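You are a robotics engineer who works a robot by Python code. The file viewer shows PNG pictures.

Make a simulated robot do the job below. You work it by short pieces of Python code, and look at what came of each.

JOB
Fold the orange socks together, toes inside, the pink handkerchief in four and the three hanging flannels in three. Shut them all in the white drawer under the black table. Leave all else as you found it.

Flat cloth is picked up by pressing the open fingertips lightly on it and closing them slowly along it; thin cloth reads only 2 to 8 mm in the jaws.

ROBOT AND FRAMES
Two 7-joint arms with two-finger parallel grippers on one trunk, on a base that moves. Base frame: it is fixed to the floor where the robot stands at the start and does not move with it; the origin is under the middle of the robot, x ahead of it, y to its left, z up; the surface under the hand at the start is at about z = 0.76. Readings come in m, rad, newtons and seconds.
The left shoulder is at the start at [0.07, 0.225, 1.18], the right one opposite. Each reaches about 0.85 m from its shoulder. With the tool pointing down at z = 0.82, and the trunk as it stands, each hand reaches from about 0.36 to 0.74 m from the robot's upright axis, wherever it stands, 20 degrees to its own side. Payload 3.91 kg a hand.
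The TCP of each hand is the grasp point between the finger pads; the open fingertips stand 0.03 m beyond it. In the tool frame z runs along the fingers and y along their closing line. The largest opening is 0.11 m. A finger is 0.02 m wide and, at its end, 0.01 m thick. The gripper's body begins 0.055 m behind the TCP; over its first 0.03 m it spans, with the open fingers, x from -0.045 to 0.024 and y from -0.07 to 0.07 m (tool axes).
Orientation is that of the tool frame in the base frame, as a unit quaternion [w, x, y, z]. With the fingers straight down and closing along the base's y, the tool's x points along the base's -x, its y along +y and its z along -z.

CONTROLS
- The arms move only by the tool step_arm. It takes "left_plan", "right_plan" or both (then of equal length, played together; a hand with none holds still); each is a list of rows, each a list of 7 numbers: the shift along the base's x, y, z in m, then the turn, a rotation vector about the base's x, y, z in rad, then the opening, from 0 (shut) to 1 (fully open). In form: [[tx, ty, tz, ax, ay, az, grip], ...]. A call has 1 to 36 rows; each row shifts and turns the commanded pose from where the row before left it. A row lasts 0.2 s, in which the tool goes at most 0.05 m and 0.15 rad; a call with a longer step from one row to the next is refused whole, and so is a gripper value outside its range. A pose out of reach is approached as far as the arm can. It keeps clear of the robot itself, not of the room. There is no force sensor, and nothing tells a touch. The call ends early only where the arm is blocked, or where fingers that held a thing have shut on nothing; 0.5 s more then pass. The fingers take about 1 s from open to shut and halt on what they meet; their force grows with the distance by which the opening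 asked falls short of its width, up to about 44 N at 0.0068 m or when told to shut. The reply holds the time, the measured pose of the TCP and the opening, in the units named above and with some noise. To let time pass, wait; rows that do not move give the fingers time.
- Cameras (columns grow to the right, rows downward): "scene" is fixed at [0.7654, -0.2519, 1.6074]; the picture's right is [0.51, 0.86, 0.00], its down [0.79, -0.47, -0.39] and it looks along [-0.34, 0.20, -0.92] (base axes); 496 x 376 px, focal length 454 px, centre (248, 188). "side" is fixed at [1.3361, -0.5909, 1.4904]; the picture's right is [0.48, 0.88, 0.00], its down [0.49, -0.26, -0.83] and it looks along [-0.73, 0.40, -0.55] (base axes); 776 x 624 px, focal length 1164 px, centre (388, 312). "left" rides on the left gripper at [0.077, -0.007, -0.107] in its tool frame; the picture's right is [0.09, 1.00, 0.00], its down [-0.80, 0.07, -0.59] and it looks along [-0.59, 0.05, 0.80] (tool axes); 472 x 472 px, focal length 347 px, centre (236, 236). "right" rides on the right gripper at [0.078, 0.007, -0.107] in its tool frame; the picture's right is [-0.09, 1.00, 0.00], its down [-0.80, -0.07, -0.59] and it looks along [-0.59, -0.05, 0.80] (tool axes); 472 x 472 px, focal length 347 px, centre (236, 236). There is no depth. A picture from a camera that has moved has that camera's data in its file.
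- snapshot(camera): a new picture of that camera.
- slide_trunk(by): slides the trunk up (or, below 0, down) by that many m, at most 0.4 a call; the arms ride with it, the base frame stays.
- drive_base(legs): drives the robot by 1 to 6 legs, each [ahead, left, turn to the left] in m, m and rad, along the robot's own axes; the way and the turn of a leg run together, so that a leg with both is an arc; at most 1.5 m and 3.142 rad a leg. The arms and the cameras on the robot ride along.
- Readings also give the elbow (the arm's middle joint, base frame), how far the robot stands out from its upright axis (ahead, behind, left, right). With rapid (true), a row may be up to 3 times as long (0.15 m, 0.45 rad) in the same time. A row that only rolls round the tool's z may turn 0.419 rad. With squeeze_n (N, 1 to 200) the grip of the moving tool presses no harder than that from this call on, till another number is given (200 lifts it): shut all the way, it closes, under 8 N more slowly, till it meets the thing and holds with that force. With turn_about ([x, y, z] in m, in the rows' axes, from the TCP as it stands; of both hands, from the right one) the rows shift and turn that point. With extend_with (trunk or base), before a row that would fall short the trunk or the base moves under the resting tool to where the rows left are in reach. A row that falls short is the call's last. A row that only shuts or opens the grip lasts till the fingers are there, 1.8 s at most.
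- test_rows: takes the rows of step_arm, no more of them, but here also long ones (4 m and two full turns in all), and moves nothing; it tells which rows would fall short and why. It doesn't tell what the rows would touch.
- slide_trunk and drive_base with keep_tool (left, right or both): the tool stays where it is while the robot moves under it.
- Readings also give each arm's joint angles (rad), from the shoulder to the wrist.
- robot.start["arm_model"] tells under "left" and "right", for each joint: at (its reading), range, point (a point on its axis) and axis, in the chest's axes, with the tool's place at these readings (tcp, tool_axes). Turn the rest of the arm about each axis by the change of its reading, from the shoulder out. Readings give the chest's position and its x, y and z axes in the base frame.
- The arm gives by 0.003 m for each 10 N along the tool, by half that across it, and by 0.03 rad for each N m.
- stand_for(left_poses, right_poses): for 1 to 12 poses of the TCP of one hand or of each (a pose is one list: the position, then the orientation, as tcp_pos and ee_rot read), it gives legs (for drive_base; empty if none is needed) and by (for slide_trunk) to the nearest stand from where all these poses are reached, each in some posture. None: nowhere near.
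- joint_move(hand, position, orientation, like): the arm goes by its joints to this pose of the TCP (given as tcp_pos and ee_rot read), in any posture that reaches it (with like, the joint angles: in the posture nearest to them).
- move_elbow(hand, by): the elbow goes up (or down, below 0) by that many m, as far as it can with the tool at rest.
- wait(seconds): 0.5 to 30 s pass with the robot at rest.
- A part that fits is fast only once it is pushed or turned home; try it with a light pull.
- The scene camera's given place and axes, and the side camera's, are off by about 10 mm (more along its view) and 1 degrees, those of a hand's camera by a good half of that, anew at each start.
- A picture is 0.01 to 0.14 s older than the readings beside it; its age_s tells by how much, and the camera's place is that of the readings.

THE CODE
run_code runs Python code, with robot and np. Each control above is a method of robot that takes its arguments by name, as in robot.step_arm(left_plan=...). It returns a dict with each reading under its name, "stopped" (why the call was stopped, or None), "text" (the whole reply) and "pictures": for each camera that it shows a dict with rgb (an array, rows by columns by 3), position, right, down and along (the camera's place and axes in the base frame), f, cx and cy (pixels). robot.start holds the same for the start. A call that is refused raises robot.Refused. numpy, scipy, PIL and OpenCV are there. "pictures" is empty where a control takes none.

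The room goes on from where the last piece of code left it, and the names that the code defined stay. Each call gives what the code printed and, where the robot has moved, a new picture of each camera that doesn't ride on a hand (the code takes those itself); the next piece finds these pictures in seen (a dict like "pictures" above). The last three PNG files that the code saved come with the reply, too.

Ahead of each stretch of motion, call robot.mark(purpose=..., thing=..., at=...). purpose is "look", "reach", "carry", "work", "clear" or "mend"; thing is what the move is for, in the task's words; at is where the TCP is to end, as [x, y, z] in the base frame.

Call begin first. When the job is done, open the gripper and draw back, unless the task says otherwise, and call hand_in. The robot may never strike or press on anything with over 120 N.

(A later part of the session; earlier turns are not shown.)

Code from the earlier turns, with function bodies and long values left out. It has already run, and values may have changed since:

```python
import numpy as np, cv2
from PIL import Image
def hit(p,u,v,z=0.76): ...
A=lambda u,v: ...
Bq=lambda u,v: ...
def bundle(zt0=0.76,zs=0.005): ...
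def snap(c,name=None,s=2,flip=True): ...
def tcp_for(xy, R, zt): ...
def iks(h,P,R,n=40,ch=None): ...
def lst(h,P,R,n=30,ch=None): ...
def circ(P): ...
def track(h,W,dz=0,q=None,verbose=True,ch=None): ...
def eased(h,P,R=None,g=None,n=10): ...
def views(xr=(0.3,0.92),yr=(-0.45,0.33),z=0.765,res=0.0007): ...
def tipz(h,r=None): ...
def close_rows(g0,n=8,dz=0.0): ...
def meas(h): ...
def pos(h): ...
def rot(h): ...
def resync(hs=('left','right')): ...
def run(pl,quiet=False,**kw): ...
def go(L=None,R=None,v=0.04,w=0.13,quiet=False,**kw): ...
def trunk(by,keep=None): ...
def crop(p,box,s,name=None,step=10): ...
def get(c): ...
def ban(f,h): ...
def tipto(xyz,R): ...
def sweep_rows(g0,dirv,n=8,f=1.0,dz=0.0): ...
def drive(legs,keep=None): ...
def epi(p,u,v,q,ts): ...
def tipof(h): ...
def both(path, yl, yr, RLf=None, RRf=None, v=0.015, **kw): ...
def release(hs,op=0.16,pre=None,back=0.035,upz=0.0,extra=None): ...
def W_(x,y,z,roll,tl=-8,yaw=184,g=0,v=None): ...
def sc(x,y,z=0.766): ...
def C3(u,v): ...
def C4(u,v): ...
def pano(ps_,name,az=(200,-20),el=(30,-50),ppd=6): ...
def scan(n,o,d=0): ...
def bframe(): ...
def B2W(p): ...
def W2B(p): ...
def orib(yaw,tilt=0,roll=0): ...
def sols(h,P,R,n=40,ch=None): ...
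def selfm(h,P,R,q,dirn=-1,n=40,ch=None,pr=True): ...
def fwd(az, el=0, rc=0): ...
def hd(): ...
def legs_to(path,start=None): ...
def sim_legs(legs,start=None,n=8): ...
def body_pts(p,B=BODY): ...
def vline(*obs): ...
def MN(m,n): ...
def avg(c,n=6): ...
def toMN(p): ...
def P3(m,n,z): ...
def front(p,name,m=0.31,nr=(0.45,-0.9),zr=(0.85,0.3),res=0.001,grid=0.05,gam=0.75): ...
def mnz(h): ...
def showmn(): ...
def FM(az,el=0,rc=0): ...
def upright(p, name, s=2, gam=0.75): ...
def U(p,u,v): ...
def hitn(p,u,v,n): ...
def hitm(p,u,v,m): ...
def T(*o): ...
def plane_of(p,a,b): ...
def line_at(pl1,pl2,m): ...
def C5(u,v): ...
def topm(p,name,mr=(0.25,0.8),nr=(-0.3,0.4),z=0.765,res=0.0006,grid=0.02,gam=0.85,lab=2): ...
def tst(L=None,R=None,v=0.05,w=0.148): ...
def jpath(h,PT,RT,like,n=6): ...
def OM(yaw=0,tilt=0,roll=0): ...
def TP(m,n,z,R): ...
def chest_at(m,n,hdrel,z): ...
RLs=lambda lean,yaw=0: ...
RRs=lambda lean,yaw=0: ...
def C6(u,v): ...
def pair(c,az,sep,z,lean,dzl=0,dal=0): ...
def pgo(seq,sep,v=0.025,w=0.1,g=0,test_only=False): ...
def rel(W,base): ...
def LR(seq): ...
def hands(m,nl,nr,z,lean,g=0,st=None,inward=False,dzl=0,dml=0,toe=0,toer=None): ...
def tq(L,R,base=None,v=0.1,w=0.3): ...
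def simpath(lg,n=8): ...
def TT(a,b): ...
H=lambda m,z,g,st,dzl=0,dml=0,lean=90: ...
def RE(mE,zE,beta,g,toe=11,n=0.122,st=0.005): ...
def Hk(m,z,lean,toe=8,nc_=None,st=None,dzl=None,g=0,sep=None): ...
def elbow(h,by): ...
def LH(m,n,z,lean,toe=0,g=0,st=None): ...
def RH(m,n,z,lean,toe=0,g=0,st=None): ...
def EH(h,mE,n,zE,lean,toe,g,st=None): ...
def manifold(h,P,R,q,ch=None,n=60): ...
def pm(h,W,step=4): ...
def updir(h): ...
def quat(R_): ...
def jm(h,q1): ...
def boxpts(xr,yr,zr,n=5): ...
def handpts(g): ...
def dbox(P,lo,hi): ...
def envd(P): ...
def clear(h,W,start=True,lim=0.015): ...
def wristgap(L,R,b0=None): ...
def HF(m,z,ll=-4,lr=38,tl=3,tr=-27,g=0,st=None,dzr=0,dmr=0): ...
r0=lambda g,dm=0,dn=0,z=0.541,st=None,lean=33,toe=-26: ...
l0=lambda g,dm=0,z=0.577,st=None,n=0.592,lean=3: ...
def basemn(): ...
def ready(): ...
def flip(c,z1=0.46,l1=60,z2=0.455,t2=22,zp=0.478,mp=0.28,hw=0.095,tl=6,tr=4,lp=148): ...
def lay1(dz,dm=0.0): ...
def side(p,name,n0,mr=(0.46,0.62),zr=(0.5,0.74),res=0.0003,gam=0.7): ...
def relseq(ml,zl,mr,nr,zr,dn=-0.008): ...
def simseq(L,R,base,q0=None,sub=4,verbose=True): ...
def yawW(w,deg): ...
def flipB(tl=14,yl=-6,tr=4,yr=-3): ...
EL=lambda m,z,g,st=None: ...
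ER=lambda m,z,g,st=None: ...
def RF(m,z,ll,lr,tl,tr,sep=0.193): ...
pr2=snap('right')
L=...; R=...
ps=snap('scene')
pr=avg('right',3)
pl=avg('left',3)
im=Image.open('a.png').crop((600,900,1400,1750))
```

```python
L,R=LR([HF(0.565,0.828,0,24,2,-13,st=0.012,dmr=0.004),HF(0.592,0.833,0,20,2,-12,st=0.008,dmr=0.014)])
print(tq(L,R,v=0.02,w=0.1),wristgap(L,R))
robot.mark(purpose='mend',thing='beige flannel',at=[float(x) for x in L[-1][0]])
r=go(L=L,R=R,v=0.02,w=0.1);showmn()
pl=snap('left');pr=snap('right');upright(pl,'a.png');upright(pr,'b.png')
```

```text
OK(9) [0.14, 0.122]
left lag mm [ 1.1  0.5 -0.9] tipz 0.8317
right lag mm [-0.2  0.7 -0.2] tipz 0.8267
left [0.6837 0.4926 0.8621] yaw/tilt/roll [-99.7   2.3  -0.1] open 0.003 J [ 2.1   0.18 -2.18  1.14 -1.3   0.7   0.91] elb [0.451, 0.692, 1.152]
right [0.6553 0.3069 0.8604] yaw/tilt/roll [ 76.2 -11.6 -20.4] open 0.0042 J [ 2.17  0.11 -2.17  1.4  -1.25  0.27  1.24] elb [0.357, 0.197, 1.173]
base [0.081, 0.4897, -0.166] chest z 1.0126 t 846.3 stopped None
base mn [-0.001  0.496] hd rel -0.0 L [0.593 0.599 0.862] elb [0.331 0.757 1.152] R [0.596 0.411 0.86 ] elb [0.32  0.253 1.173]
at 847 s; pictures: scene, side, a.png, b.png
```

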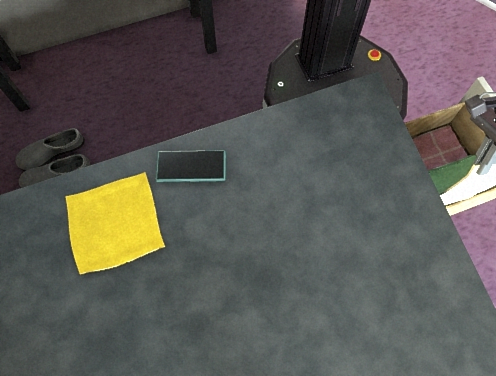

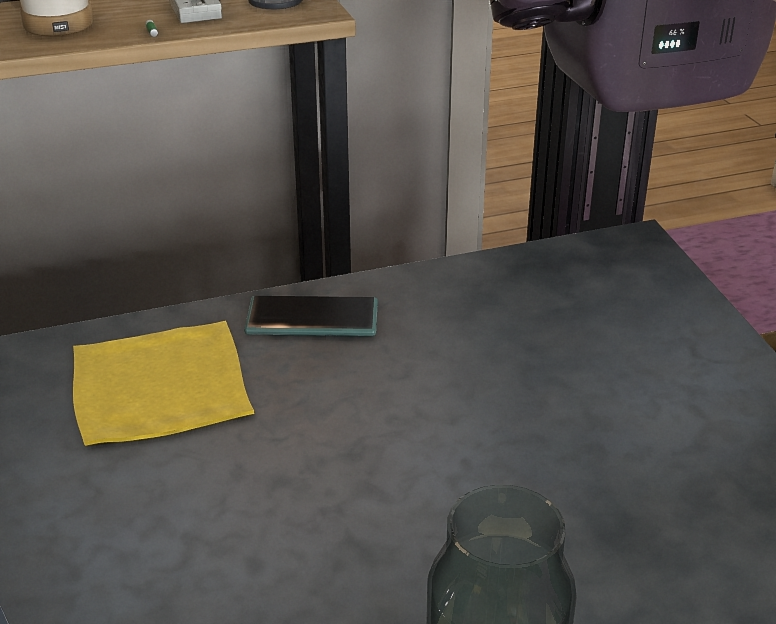

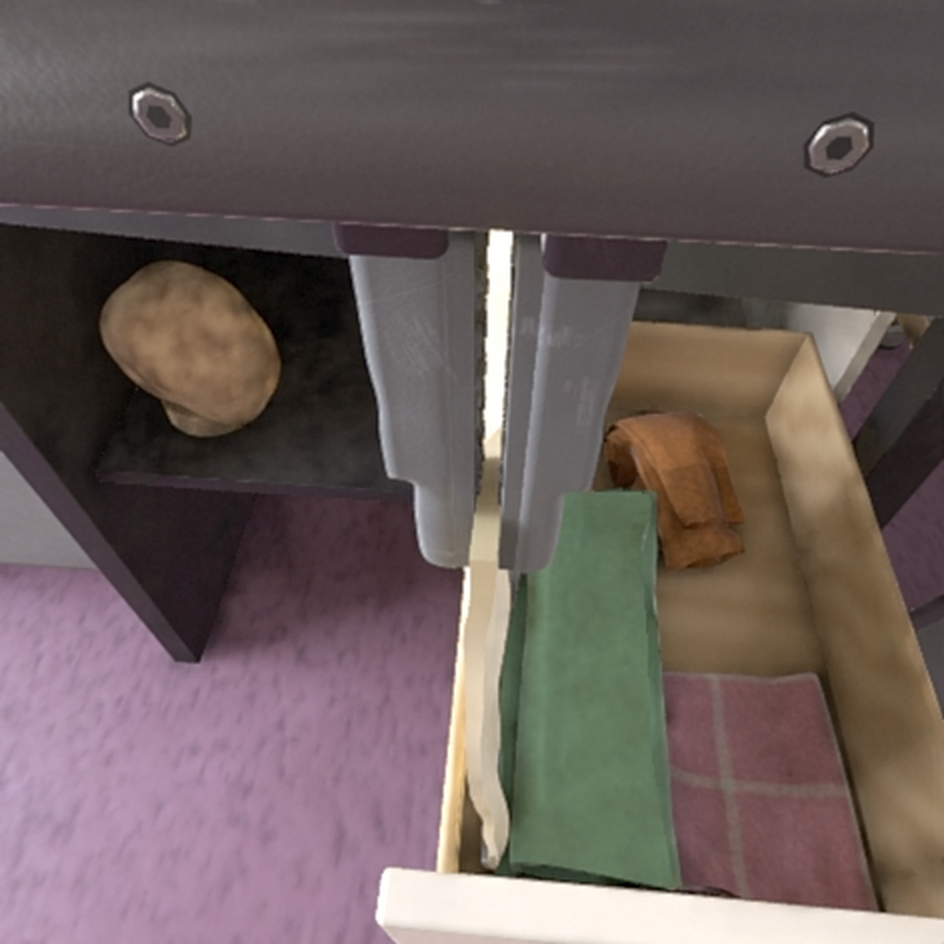

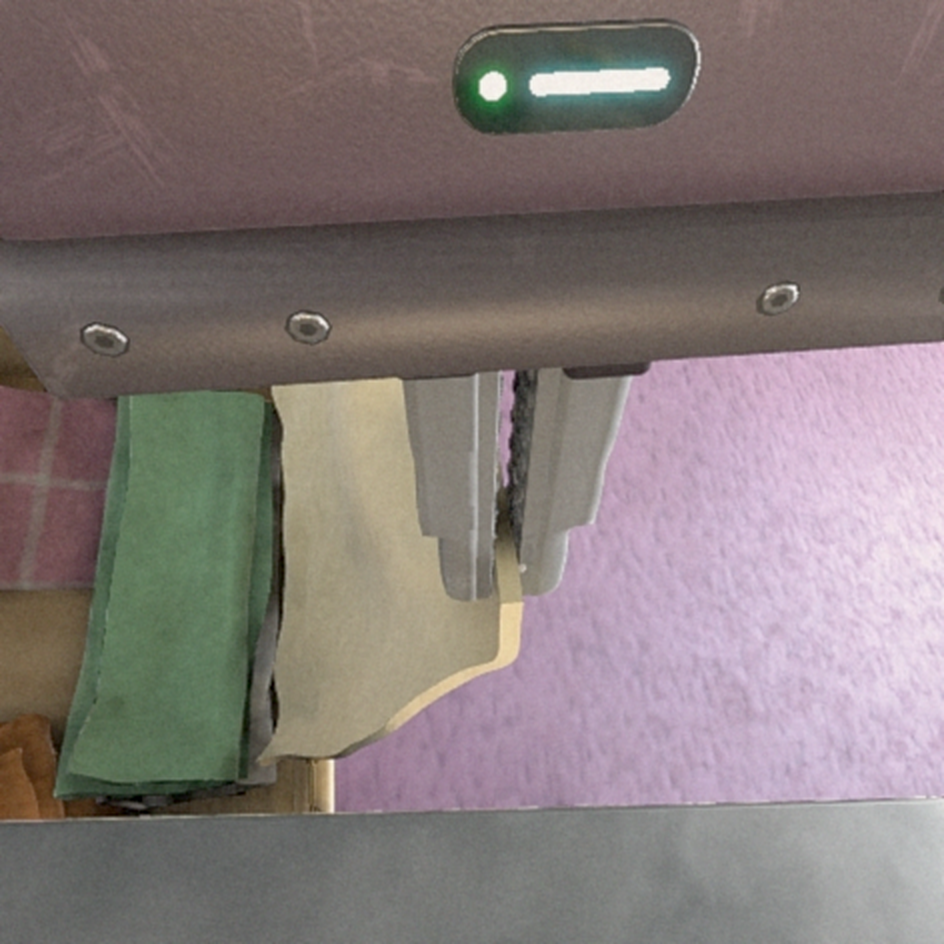

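```python
print([tuple(float(x) for x in toMN(hit(*U(pr,*a),0.56))[:2]) for a in [(272,388),(282,440),(283,560),(275,680),(272,740),(258,762)]])
L,R=LR([HF(0.592,0.812,0,22,2,-13,st=0.007,dmr=0.014),HF(0.565,0.812,-1,25,2,-14,st=0.008,dmr=0.003),HF(0.540,0.806,-2,28,2,-16,st=0.008,dmr=-0.002)])
print(tq(L,R,v=0.02,w=0.1),wristgap(L,R))
robot.mark(purpose='work',thing='beige flannel',at=[float(x) for x in P3(0.487,0.597,0.77)])
r=go(L=L,R=R,v=0.02,w=0.1);showmn()
pl=snap('left');pr=snap('right');upright(pl,'a.png',gam=1.0);upright(pr,'b.png')
```

```text
[(0.58, 0.606), (0.587, 0.568), (0.59, 0.487), (0.587, 0.418), (0.586, 0.386), (0.579, 0.376)]
OK(14) [0.125, 0.143, 0.154]
left lag mm [ 1.   0.3 -0.3] tipz 0.805
right lag mm [ 0.6 -0.6 -0.2] tipz 0.7977
left [0.6333 0.5008 0.8357] yaw/tilt/roll [-99.3   1.9  -2.2] open 0.003 J [ 2.1   0.31 -2.12  1.42 -1.27  0.6   1.06] elb [0.45, 0.73, 1.151]
right [0.5859 0.3195 0.8313] yaw/tilt/roll [ 73.  -14.4 -28.9] open 0.0042 J [ 2.21  0.14 -2.13  1.78 -1.3   0.04  1.59] elb [0.349, 0.188, 1.181]
base [0.081, 0.4897, -0.166] chest z 1.0121 t 851.0 stopped None
base mn [-0.001  0.496] hd rel -0.0 L [0.542 0.598 0.836] elb [0.323 0.794 1.151] R [0.525 0.412 0.831] elb [0.313 0.243 1.181]
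at 852 s; pictures: scene, side, a.png, b.png
```

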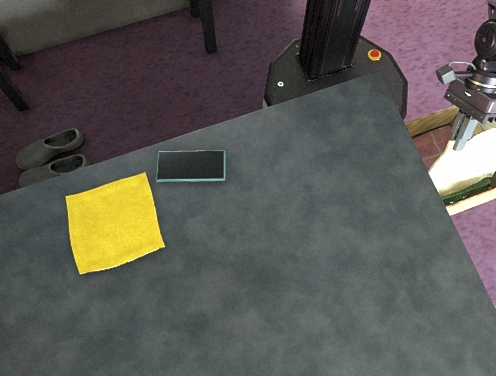

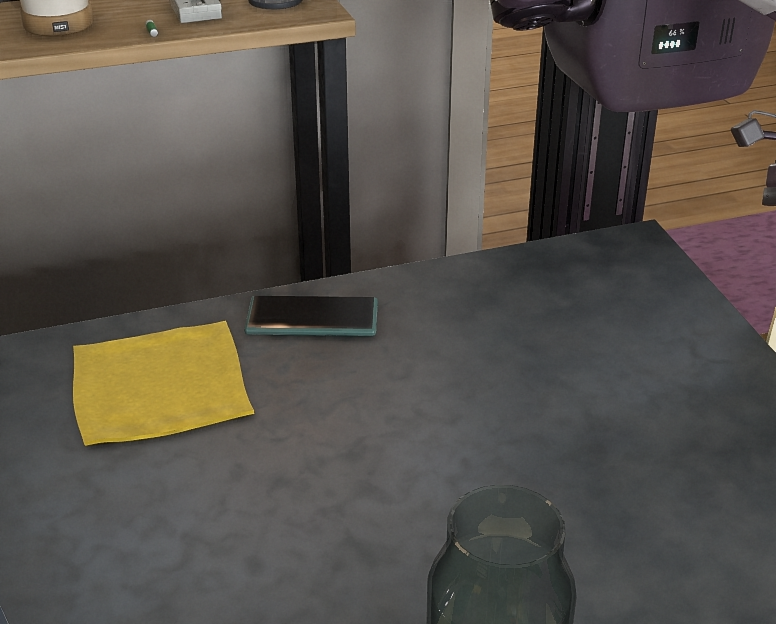

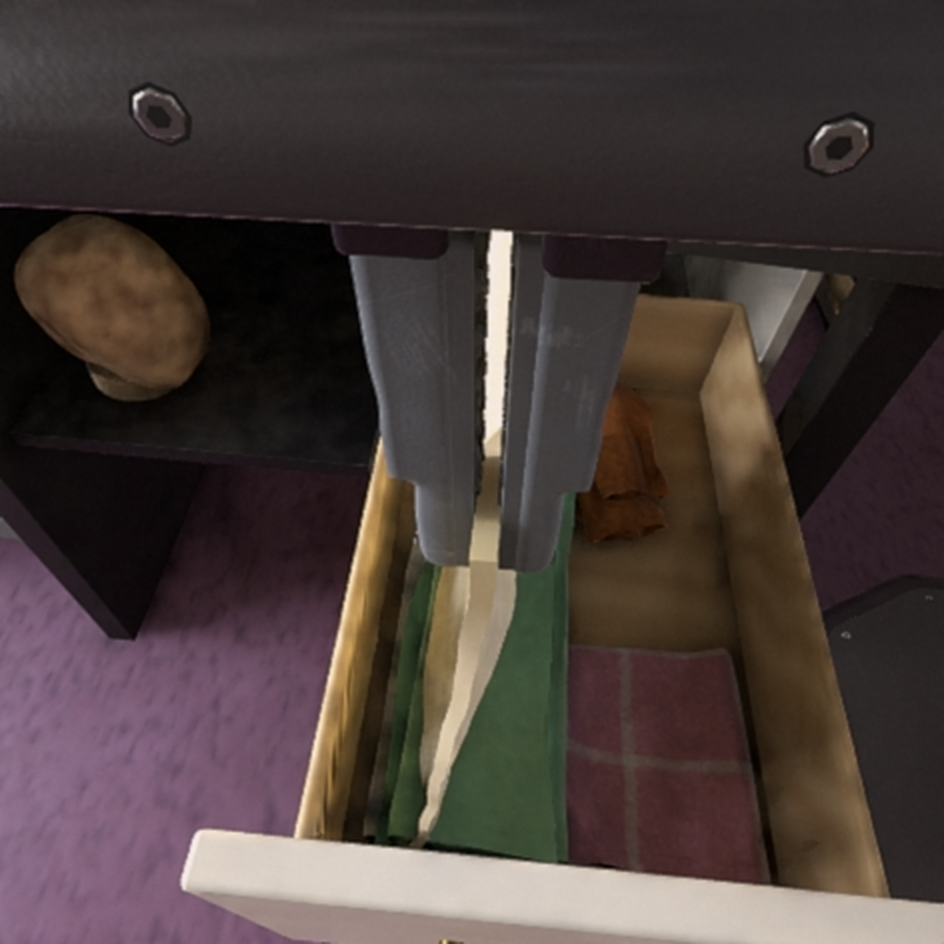

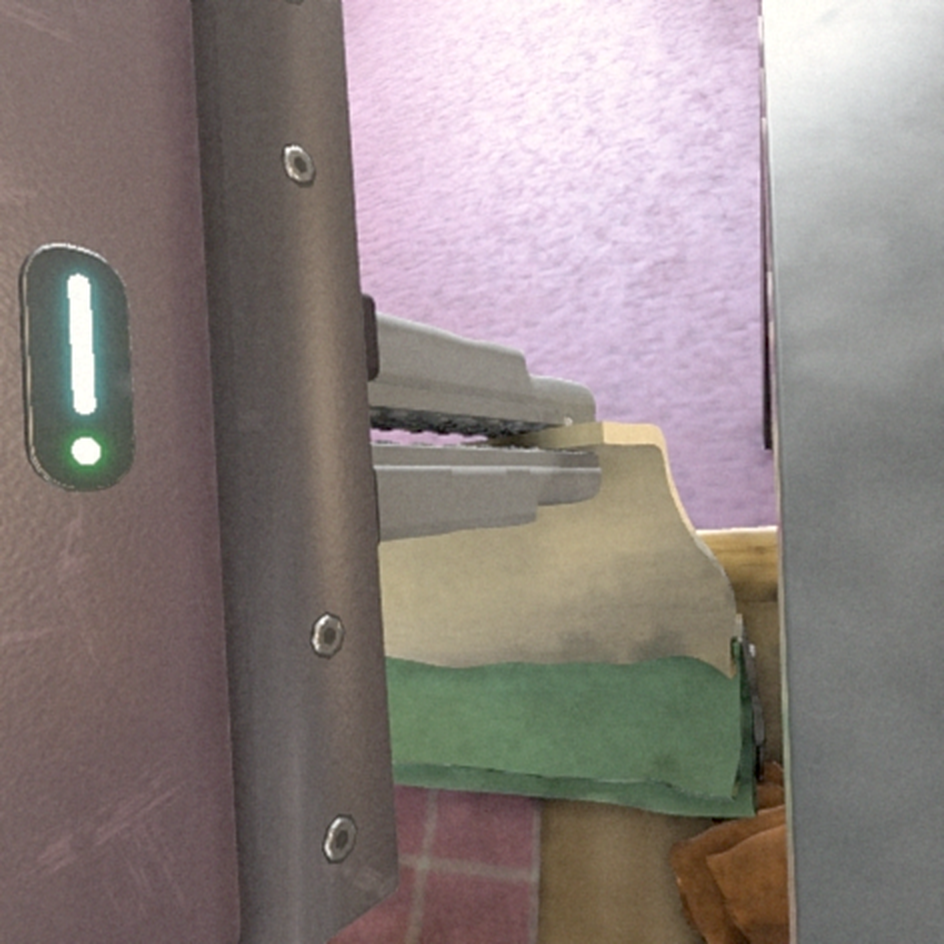

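```python
print('near silhouette',[tuple(float(x) for x in toMN(hit(*U(pr,*a),0.552))[:2]) for a in [(730,676),(690,657),(620,665),(540,662),(450,668),(390,658)]])
print('far edge',[tuple(float(x) for x in toMN(hit(*U(pl,*a),0.55))[:2]) for a in [(412,845),(420,790),(423,700),(430,630),(440,570)]])
print('green fold',[tuple(float(x) for x in toMN(hit(*U(pl,*a),0.546))[:2]) for a in [(388,835),(403,720),(420,630)]])
pr=avg('right',3);upright(pr,'b.png',s=6,gam=0.9)
im=Image.open('b.png').crop((1650,1600,2400,2300));im.save('b.png')
pl=avg('left',3);upright(pl,'a.png',s=4,gam=0.8)
im=Image.open('a.png').crop((600,900,1400,1750));im.save('a.png')
ps=avg('scene',2);Image.fromarray(ps['rgb'].astype(np.uint8)).crop((410,120,496,220)).resize((860,1000),Image.LANCZOS).save('c.png')
```

```text
near silhouette [(0.549, 0.374), (0.559, 0.393), (0.554, 0.43), (0.555, 0.476), (0.551, 0.531), (0.556, 0.572)]
far edge [(0.562, 0.615), (0.562, 0.59), (0.567, 0.545), (0.568, 0.504), (0.567, 0.465)]
green fold [(0.575, 0.611), (0.576, 0.555), (0.574, 0.503)]
at 852 s; pictures: b.png, a.png, c.png
```

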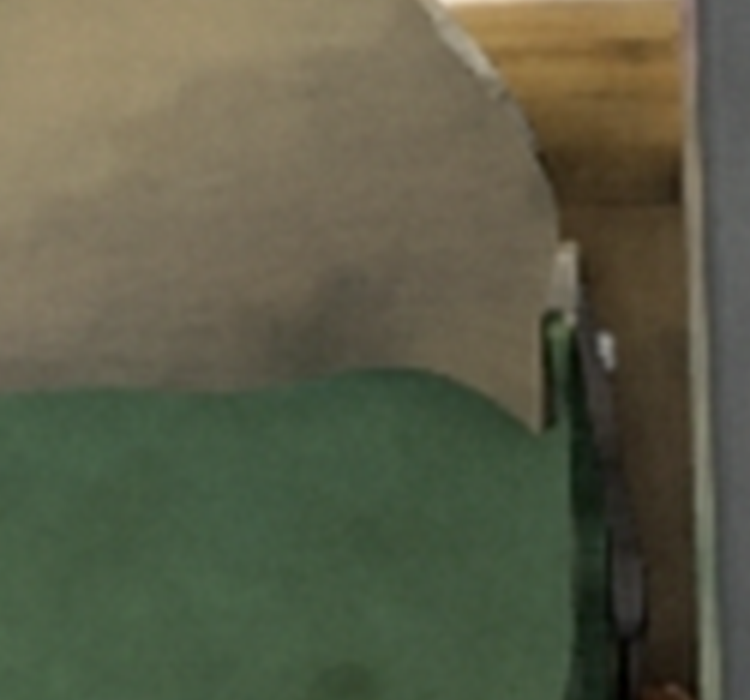

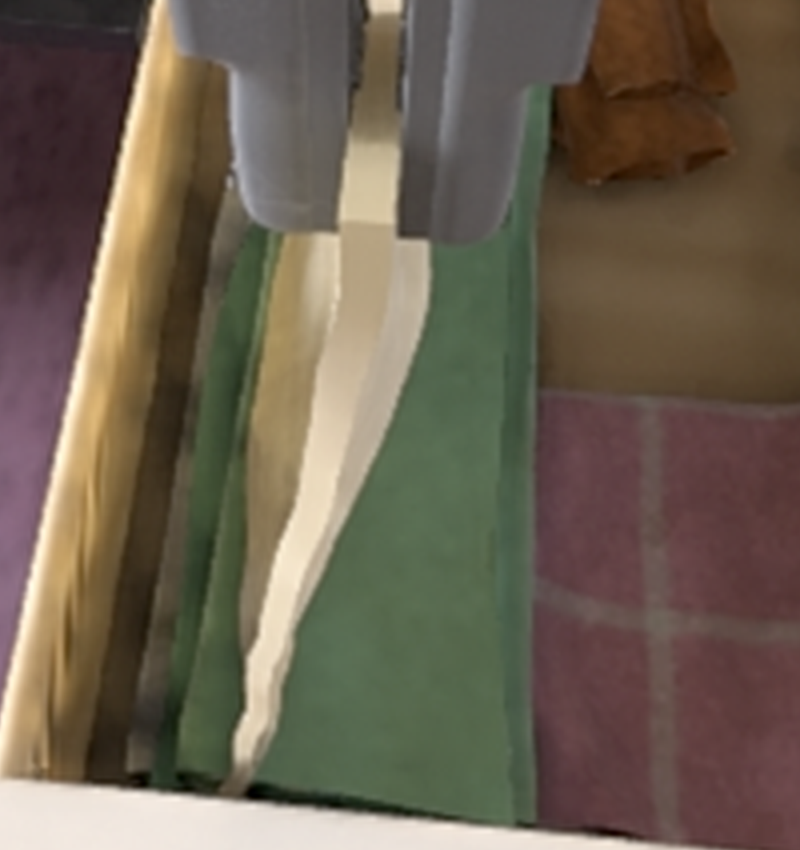

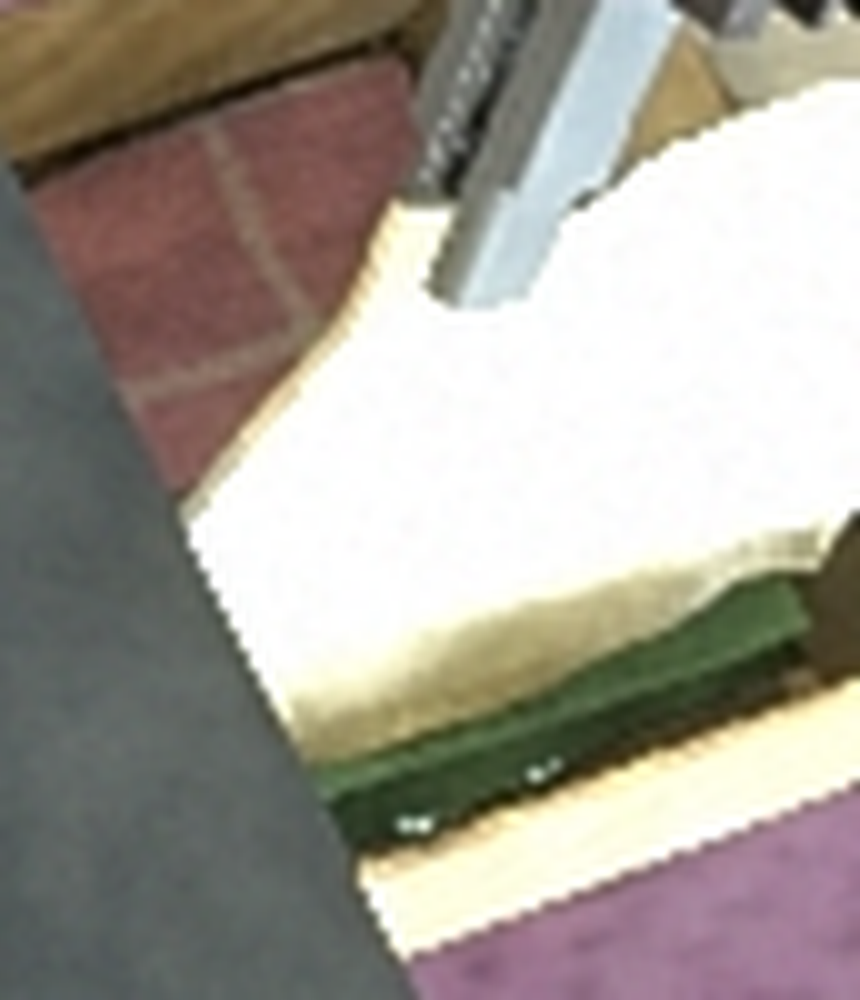

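```python
L,R=LR([HF(0.522,0.792,-2,31,2,-18,st=0.008,dmr=-0.006,dzr=0.004),HF(0.505,0.772,-3,34,2,-20,st=0.009,dmr=-0.008,dzr=0.006)])
print(tq(L,R,v=0.02,w=0.1),wristgap(L,R));clear('right',R,lim=0.03)
r=go(L=L,R=R,v=0.02,w=0.1);showmn()
pl=avg('left',2);pr=avg('right',2);upright(pl,'a.png',gam=0.9);upright(pr,'b.png')
ps=avg('scene',2);Image.fromarray(ps['rgb'].astype(np.uint8)).crop((410,120,496,220)).resize((860,1000),Image.LANCZOS).save('c.png')
```

```text
OK(8) [0.164, 0.173]
right {}
left lag mm [ 0.7  0.6 -0.5] tipz 0.7704
right lag mm [ 0.6  0.2 -0.4] tipz 0.768
left [0.599  0.5068 0.8014] yaw/tilt/roll [-99.4   2.1  -3.3] open 0.003 J [ 2.06  0.39 -2.09  1.59 -1.23  0.5   1.16] elb [0.453, 0.753, 1.136]
right [0.5436 0.3294 0.801 ] yaw/tilt/roll [ 69.1 -16.8 -35.4] open 0.0042 J [ 2.22  0.01 -2.18  1.94 -1.31 -0.04  1.89] elb [0.354, 0.228, 1.186]
base [0.081, 0.4897, -0.166] chest z 1.0121 t 854.0 stopped None
base mn [-0.001  0.496] hd rel -0.0 L [0.507 0.599 0.801] elb [0.323 0.817 1.136] R [0.482 0.415 0.801] elb [0.312 0.283 1.186]
at 854 s; pictures: scene, side, a.png, b.png, c.png
```

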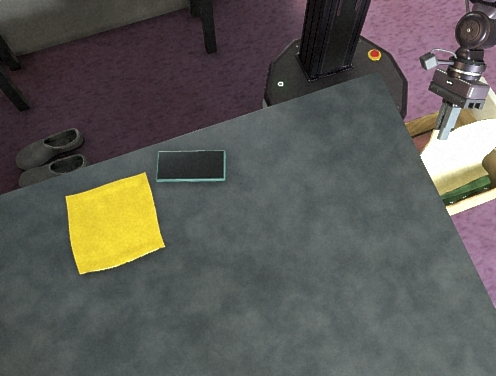

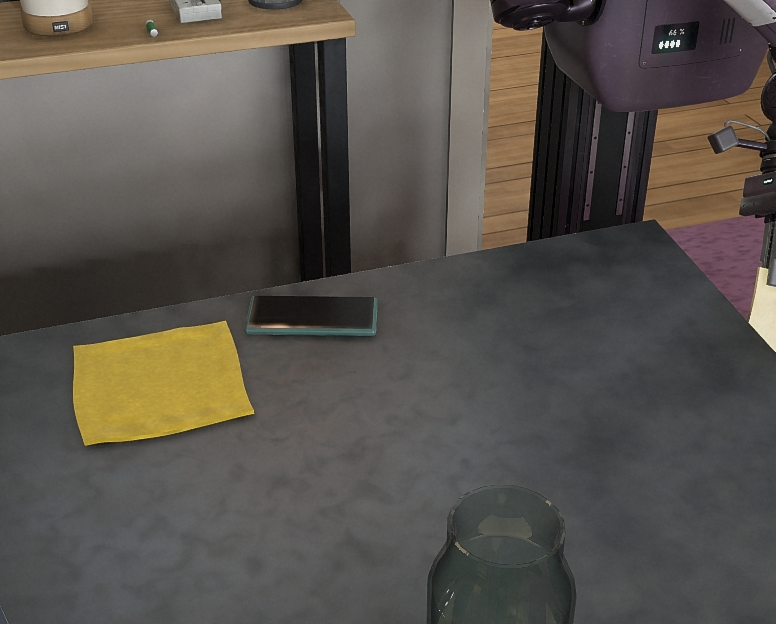

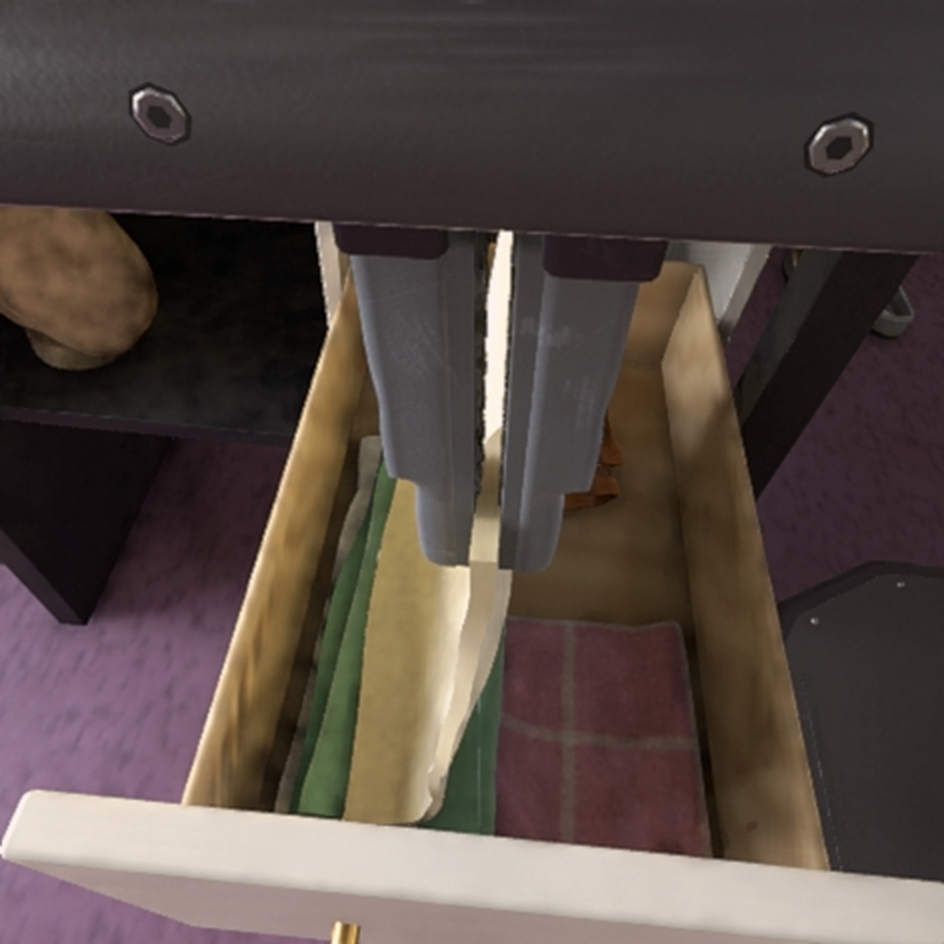

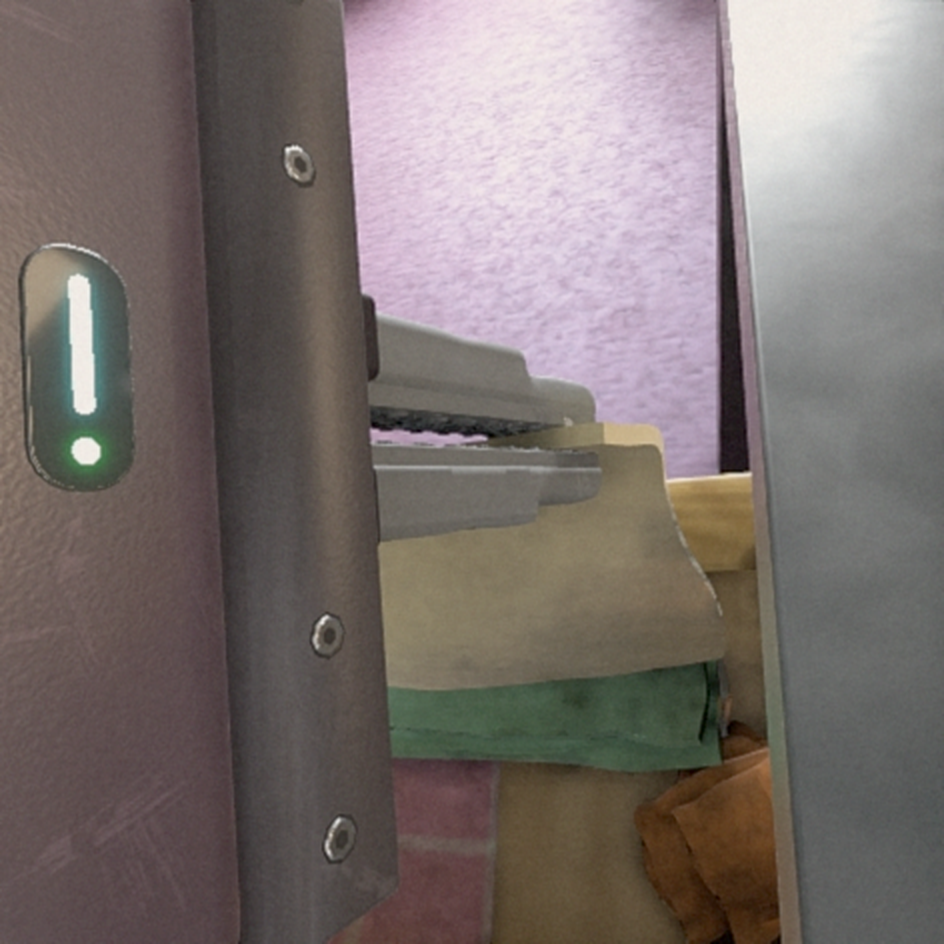

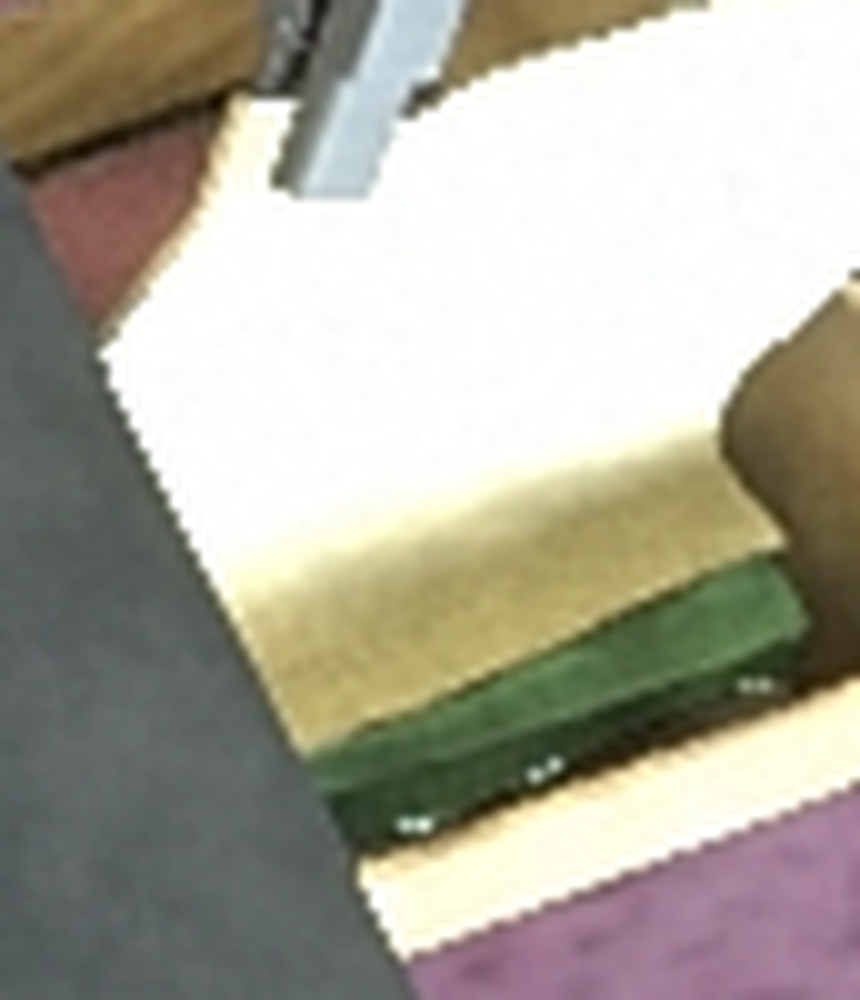

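```python
print('far edge',[tuple(float(x) for x in toMN(hit(*U(pl,*a),0.552))[:2]) for a in [(343,820),(353,750),(362,660),(375,570),(396,482)]])
print('green fold',[tuple(float(x) for x in toMN(hit(*U(pl,*a),0.546))[:2]) for a in [(300,812),(325,700),(360,570),(385,470)]])
print('near silhouette',[tuple(float(x) for x in toMN(hit(*U(pr,*a),0.558))[:2]) for a in [(718,660),(620,673),(520,684),(440,690),(390,687)]])
side(ps,'c.png',0.612,mr=(0.44,0.62))
```

```text
far edge [(0.553, 0.613), (0.554, 0.584), (0.558, 0.54), (0.561, 0.489), (0.559, 0.428)]
green fold [(0.573, 0.611), (0.573, 0.56), (0.57, 0.486), (0.568, 0.415)]
near silhouette [(0.53, 0.364), (0.523, 0.411), (0.518, 0.462), (0.514, 0.505), (0.516, 0.534)]
at 854 s; pictures: c.png
```

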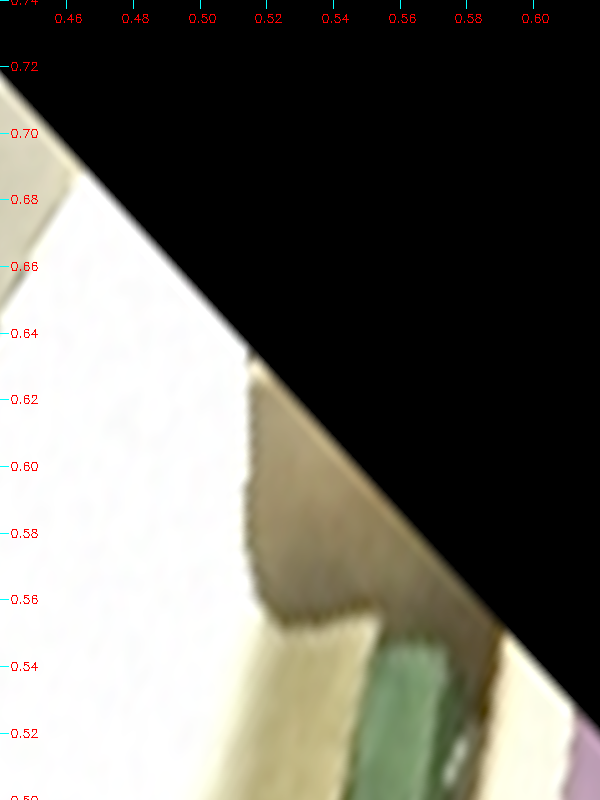

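```python
L,R=LR([HF(0.480,0.743,-4,37,3,-24,st=0.011,dmr=-0.003,dzr=0.003),HF(0.492,0.727,-2,37,3,-26,st=0.008,dzr=0.001),HF(0.524,0.700,0,38,3,-27,st=0.011),HF(0.556,0.670,2,38,3,-27,st=0.011)])
print(tq(L,R,v=0.02,w=0.1),wristgap(L,R));clear('left',L);clear('right',R,lim=0.03)
```

```text
OK(15) [0.166, 0.157, 0.154, 0.147]
left {}
right {('cam', 'table'): (0.019, 4)}
at 854 s; pictures: scene, side
```

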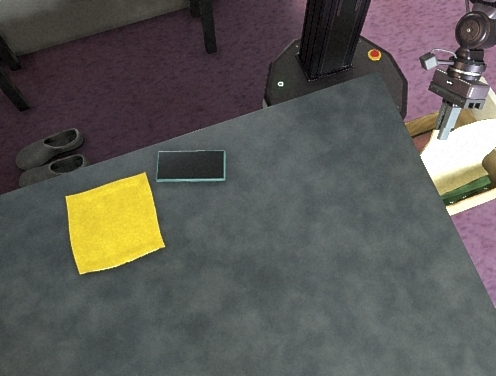

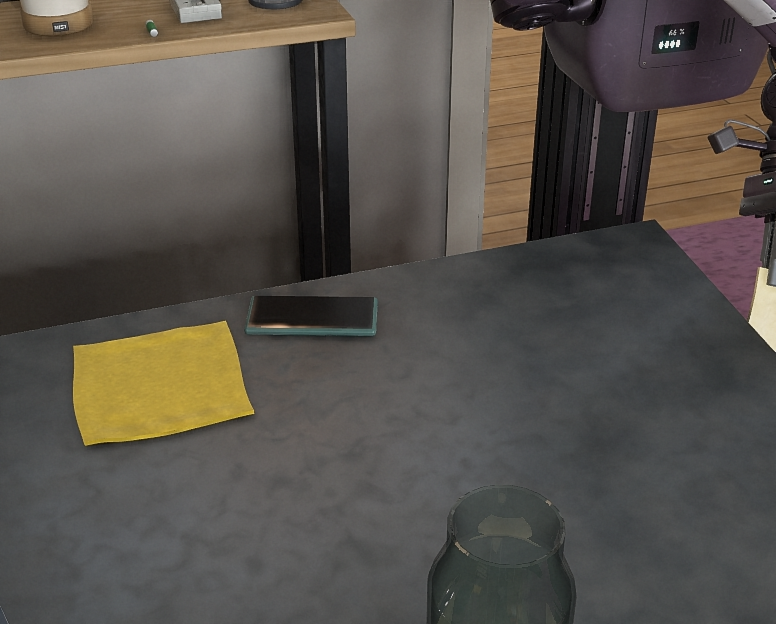

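```python
robot.mark(purpose='work',thing='beige flannel',at=[float(x) for x in L[-1][0]])
r=go(L=L,R=R,v=0.02,w=0.1);showmn()
pl=avg('left',2);pr=avg('right',2);upright(pl,'a.png',gam=0.9);upright(pr,'b.png')
ps=avg('scene',2);side(ps,'c.png',0.612,mr=(0.44,0.62))
```

```text
left lag mm [ 0.3  0.7 -1. ] tipz 0.6681
right lag mm [ 0.3  0.7 -0.1] tipz 0.6589
left [0.6464 0.4995 0.6989] yaw/tilt/roll [-99.7   3.    1.6] open 0.003 J [ 1.84  0.32 -2.18  1.4  -1.03  0.34  1.11] elb [0.476, 0.728, 1.08]
right [0.6014 0.3235 0.691 ] yaw/tilt/roll [ 63.2 -21.2 -41.2] open 0.0042 J [ 1.88 -0.22 -2.4   1.52 -1.29 -0.2   1.88] elb [0.4, 0.285, 1.086]
base [0.081, 0.4897, -0.166] chest z 1.0118 t 857.9 stopped None
base mn [-0.001  0.496] hd rel -0.0 L [0.555 0.599 0.699] elb [0.349 0.797 1.08 ] R [0.54  0.418 0.691] elb [0.347 0.347 1.086]
at 858 s; pictures: scene, side, a.png, b.png, c.png
```

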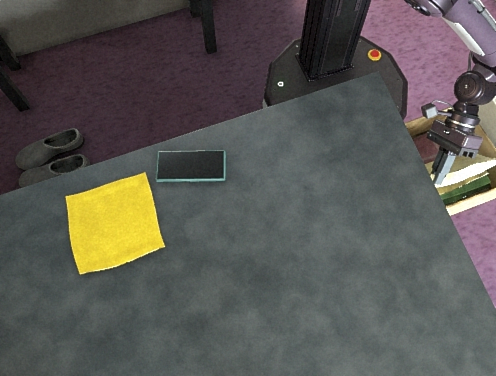

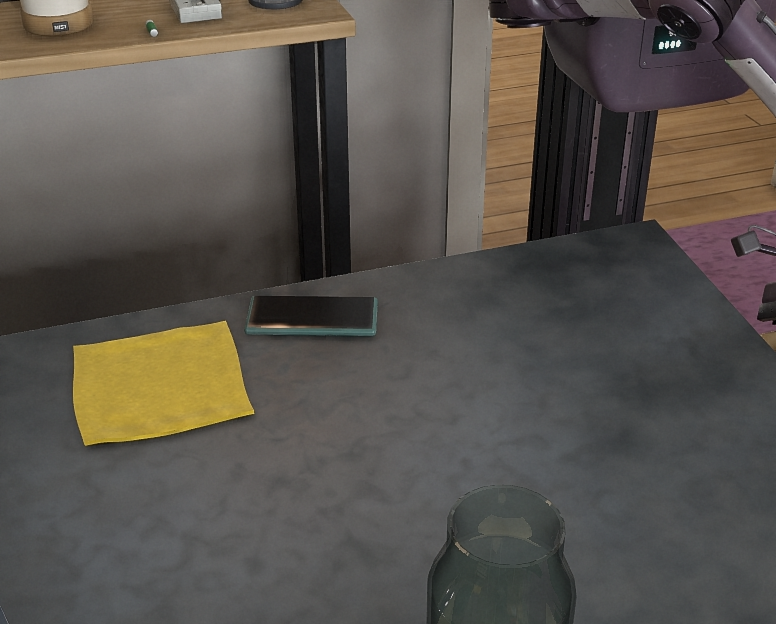

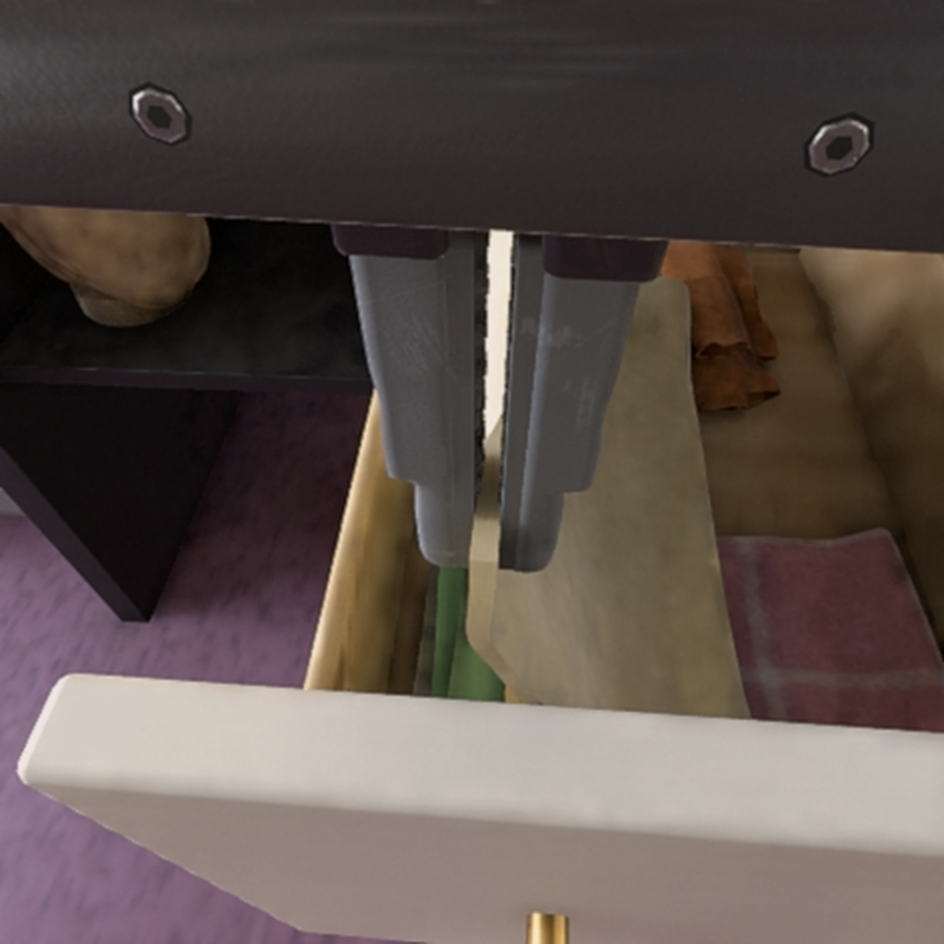

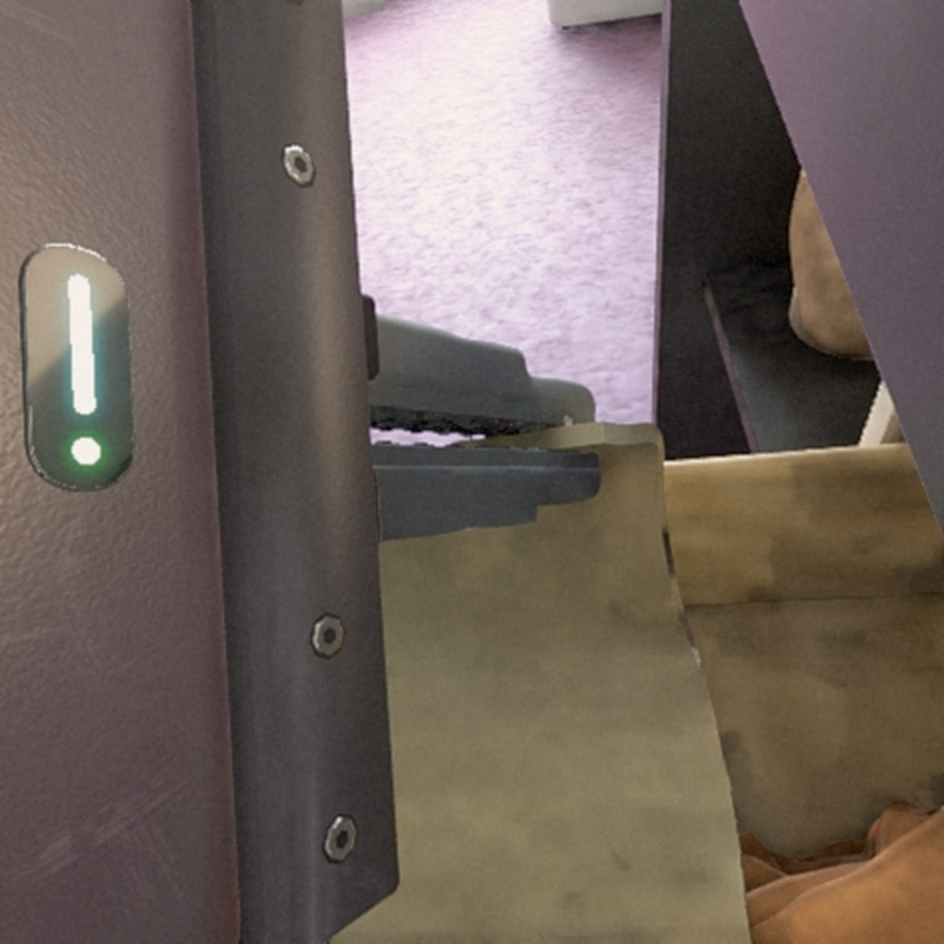

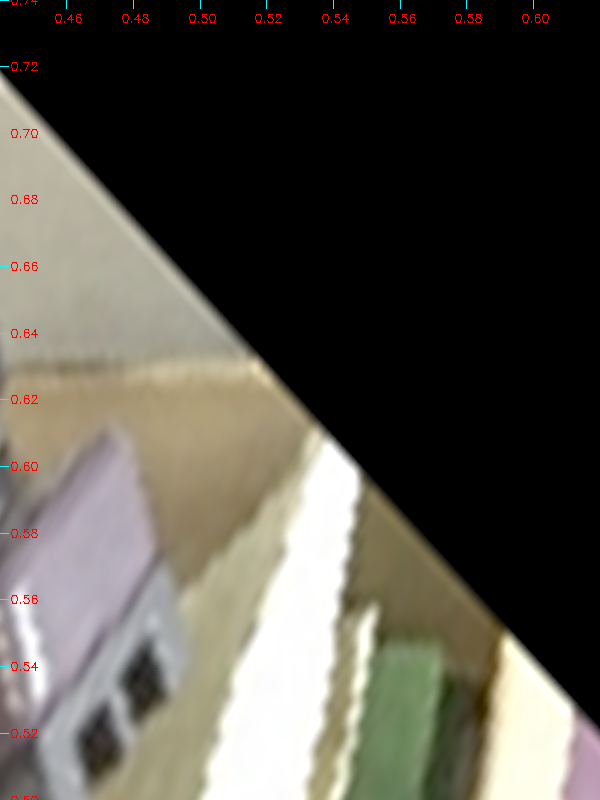

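```python
for z in (0.555,0.545):
    print('fold 1',z,[tuple(float(x) for x in toMN(hit(*U(pl,*a),z))[:2]) for a in [(750,712),(722,570),(705,460),(692,370),(688,290)]])
print('left edge',[tuple(float(x) for x in toMN(hitn(*U(pl,*a),0.617))) for a in [(485,562),(478,635),(510,685),(535,702)]])
```

```text
fold 1 0.555 [(0.473, 0.587), (0.475, 0.533), (0.474, 0.479), (0.474, 0.423), (0.469, 0.36)]
fold 1 0.545 [(0.469, 0.583), (0.471, 0.527), (0.471, 0.47), (0.47, 0.411), (0.465, 0.346)]
left edge [(0.556, 0.617, 0.687), (0.558, 0.617, 0.661), (0.551, 0.617, 0.637), (0.545, 0.617, 0.629)]
at 858 s; pictures: none, as the robot has not moved
```

```python
L,R=LR([HF(0.575,0.650,3,38,3,-27,st=0.009),HF(0.582,0.644,3,38,3,-27,st=0.005),HF(0.572,0.632,2,37,3,-27,st=0.006),HF(0.55,0.617,1,36,2,-27,st=0.009),HF(0.527,0.602,0,35,2,-27,st=0.009)])
print(tq(L,R,v=0.02,w=0.1),wristgap(L,R));clear('left',L);clear('right',R,lim=0.03)
```

```text
OK(16) [0.14, 0.138, 0.138, 0.137, 0.138]
left {('body', 'panel'): (0.011, 5)}
right {('cam', 'table'): (0.008, 5)}
at 858 s; pictures: scene, side
```

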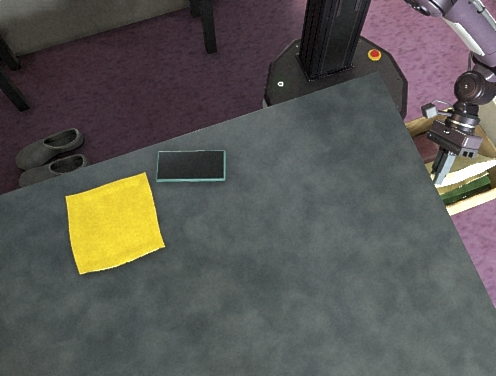

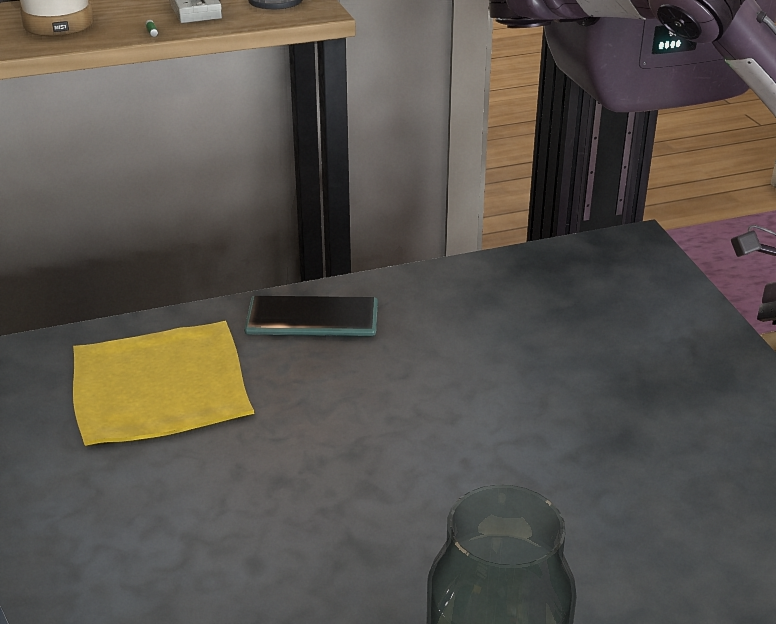

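```python
NL,NR=0.596,0.405
seq=[HF(0.575,0.650,3,38,3,-27.5,st=0.009),HF(0.582,0.644,3,38,3,-28,st=0.005),HF(0.572,0.632,2,37,2,-28,st=0.006),HF(0.55,0.617,1,36,2,-28.5,st=0.009),HF(0.527,0.602,0,35,1,-28.5,st=0.009)]
L,R=LR(seq+[HF(0.508,0.588,0,34,1,-28.5,st=0.008),HF(0.498,0.580,0,33,1,-28.5,st=0.006)])
print(tq(L,R,v=0.02,w=0.1),wristgap(L,R));clear('left',L);clear('right',R,lim=0.03)
```

```text
OK(22) [0.138, 0.135, 0.133, 0.134, 0.132, 0.129, 0.126]
left {('body', 'panel'): (0.013, 6)}
right {('cam', 'table'): (0.012, 1), ('body', 'near'): (0.028, 7)}
at 858 s; pictures: scene, side
```

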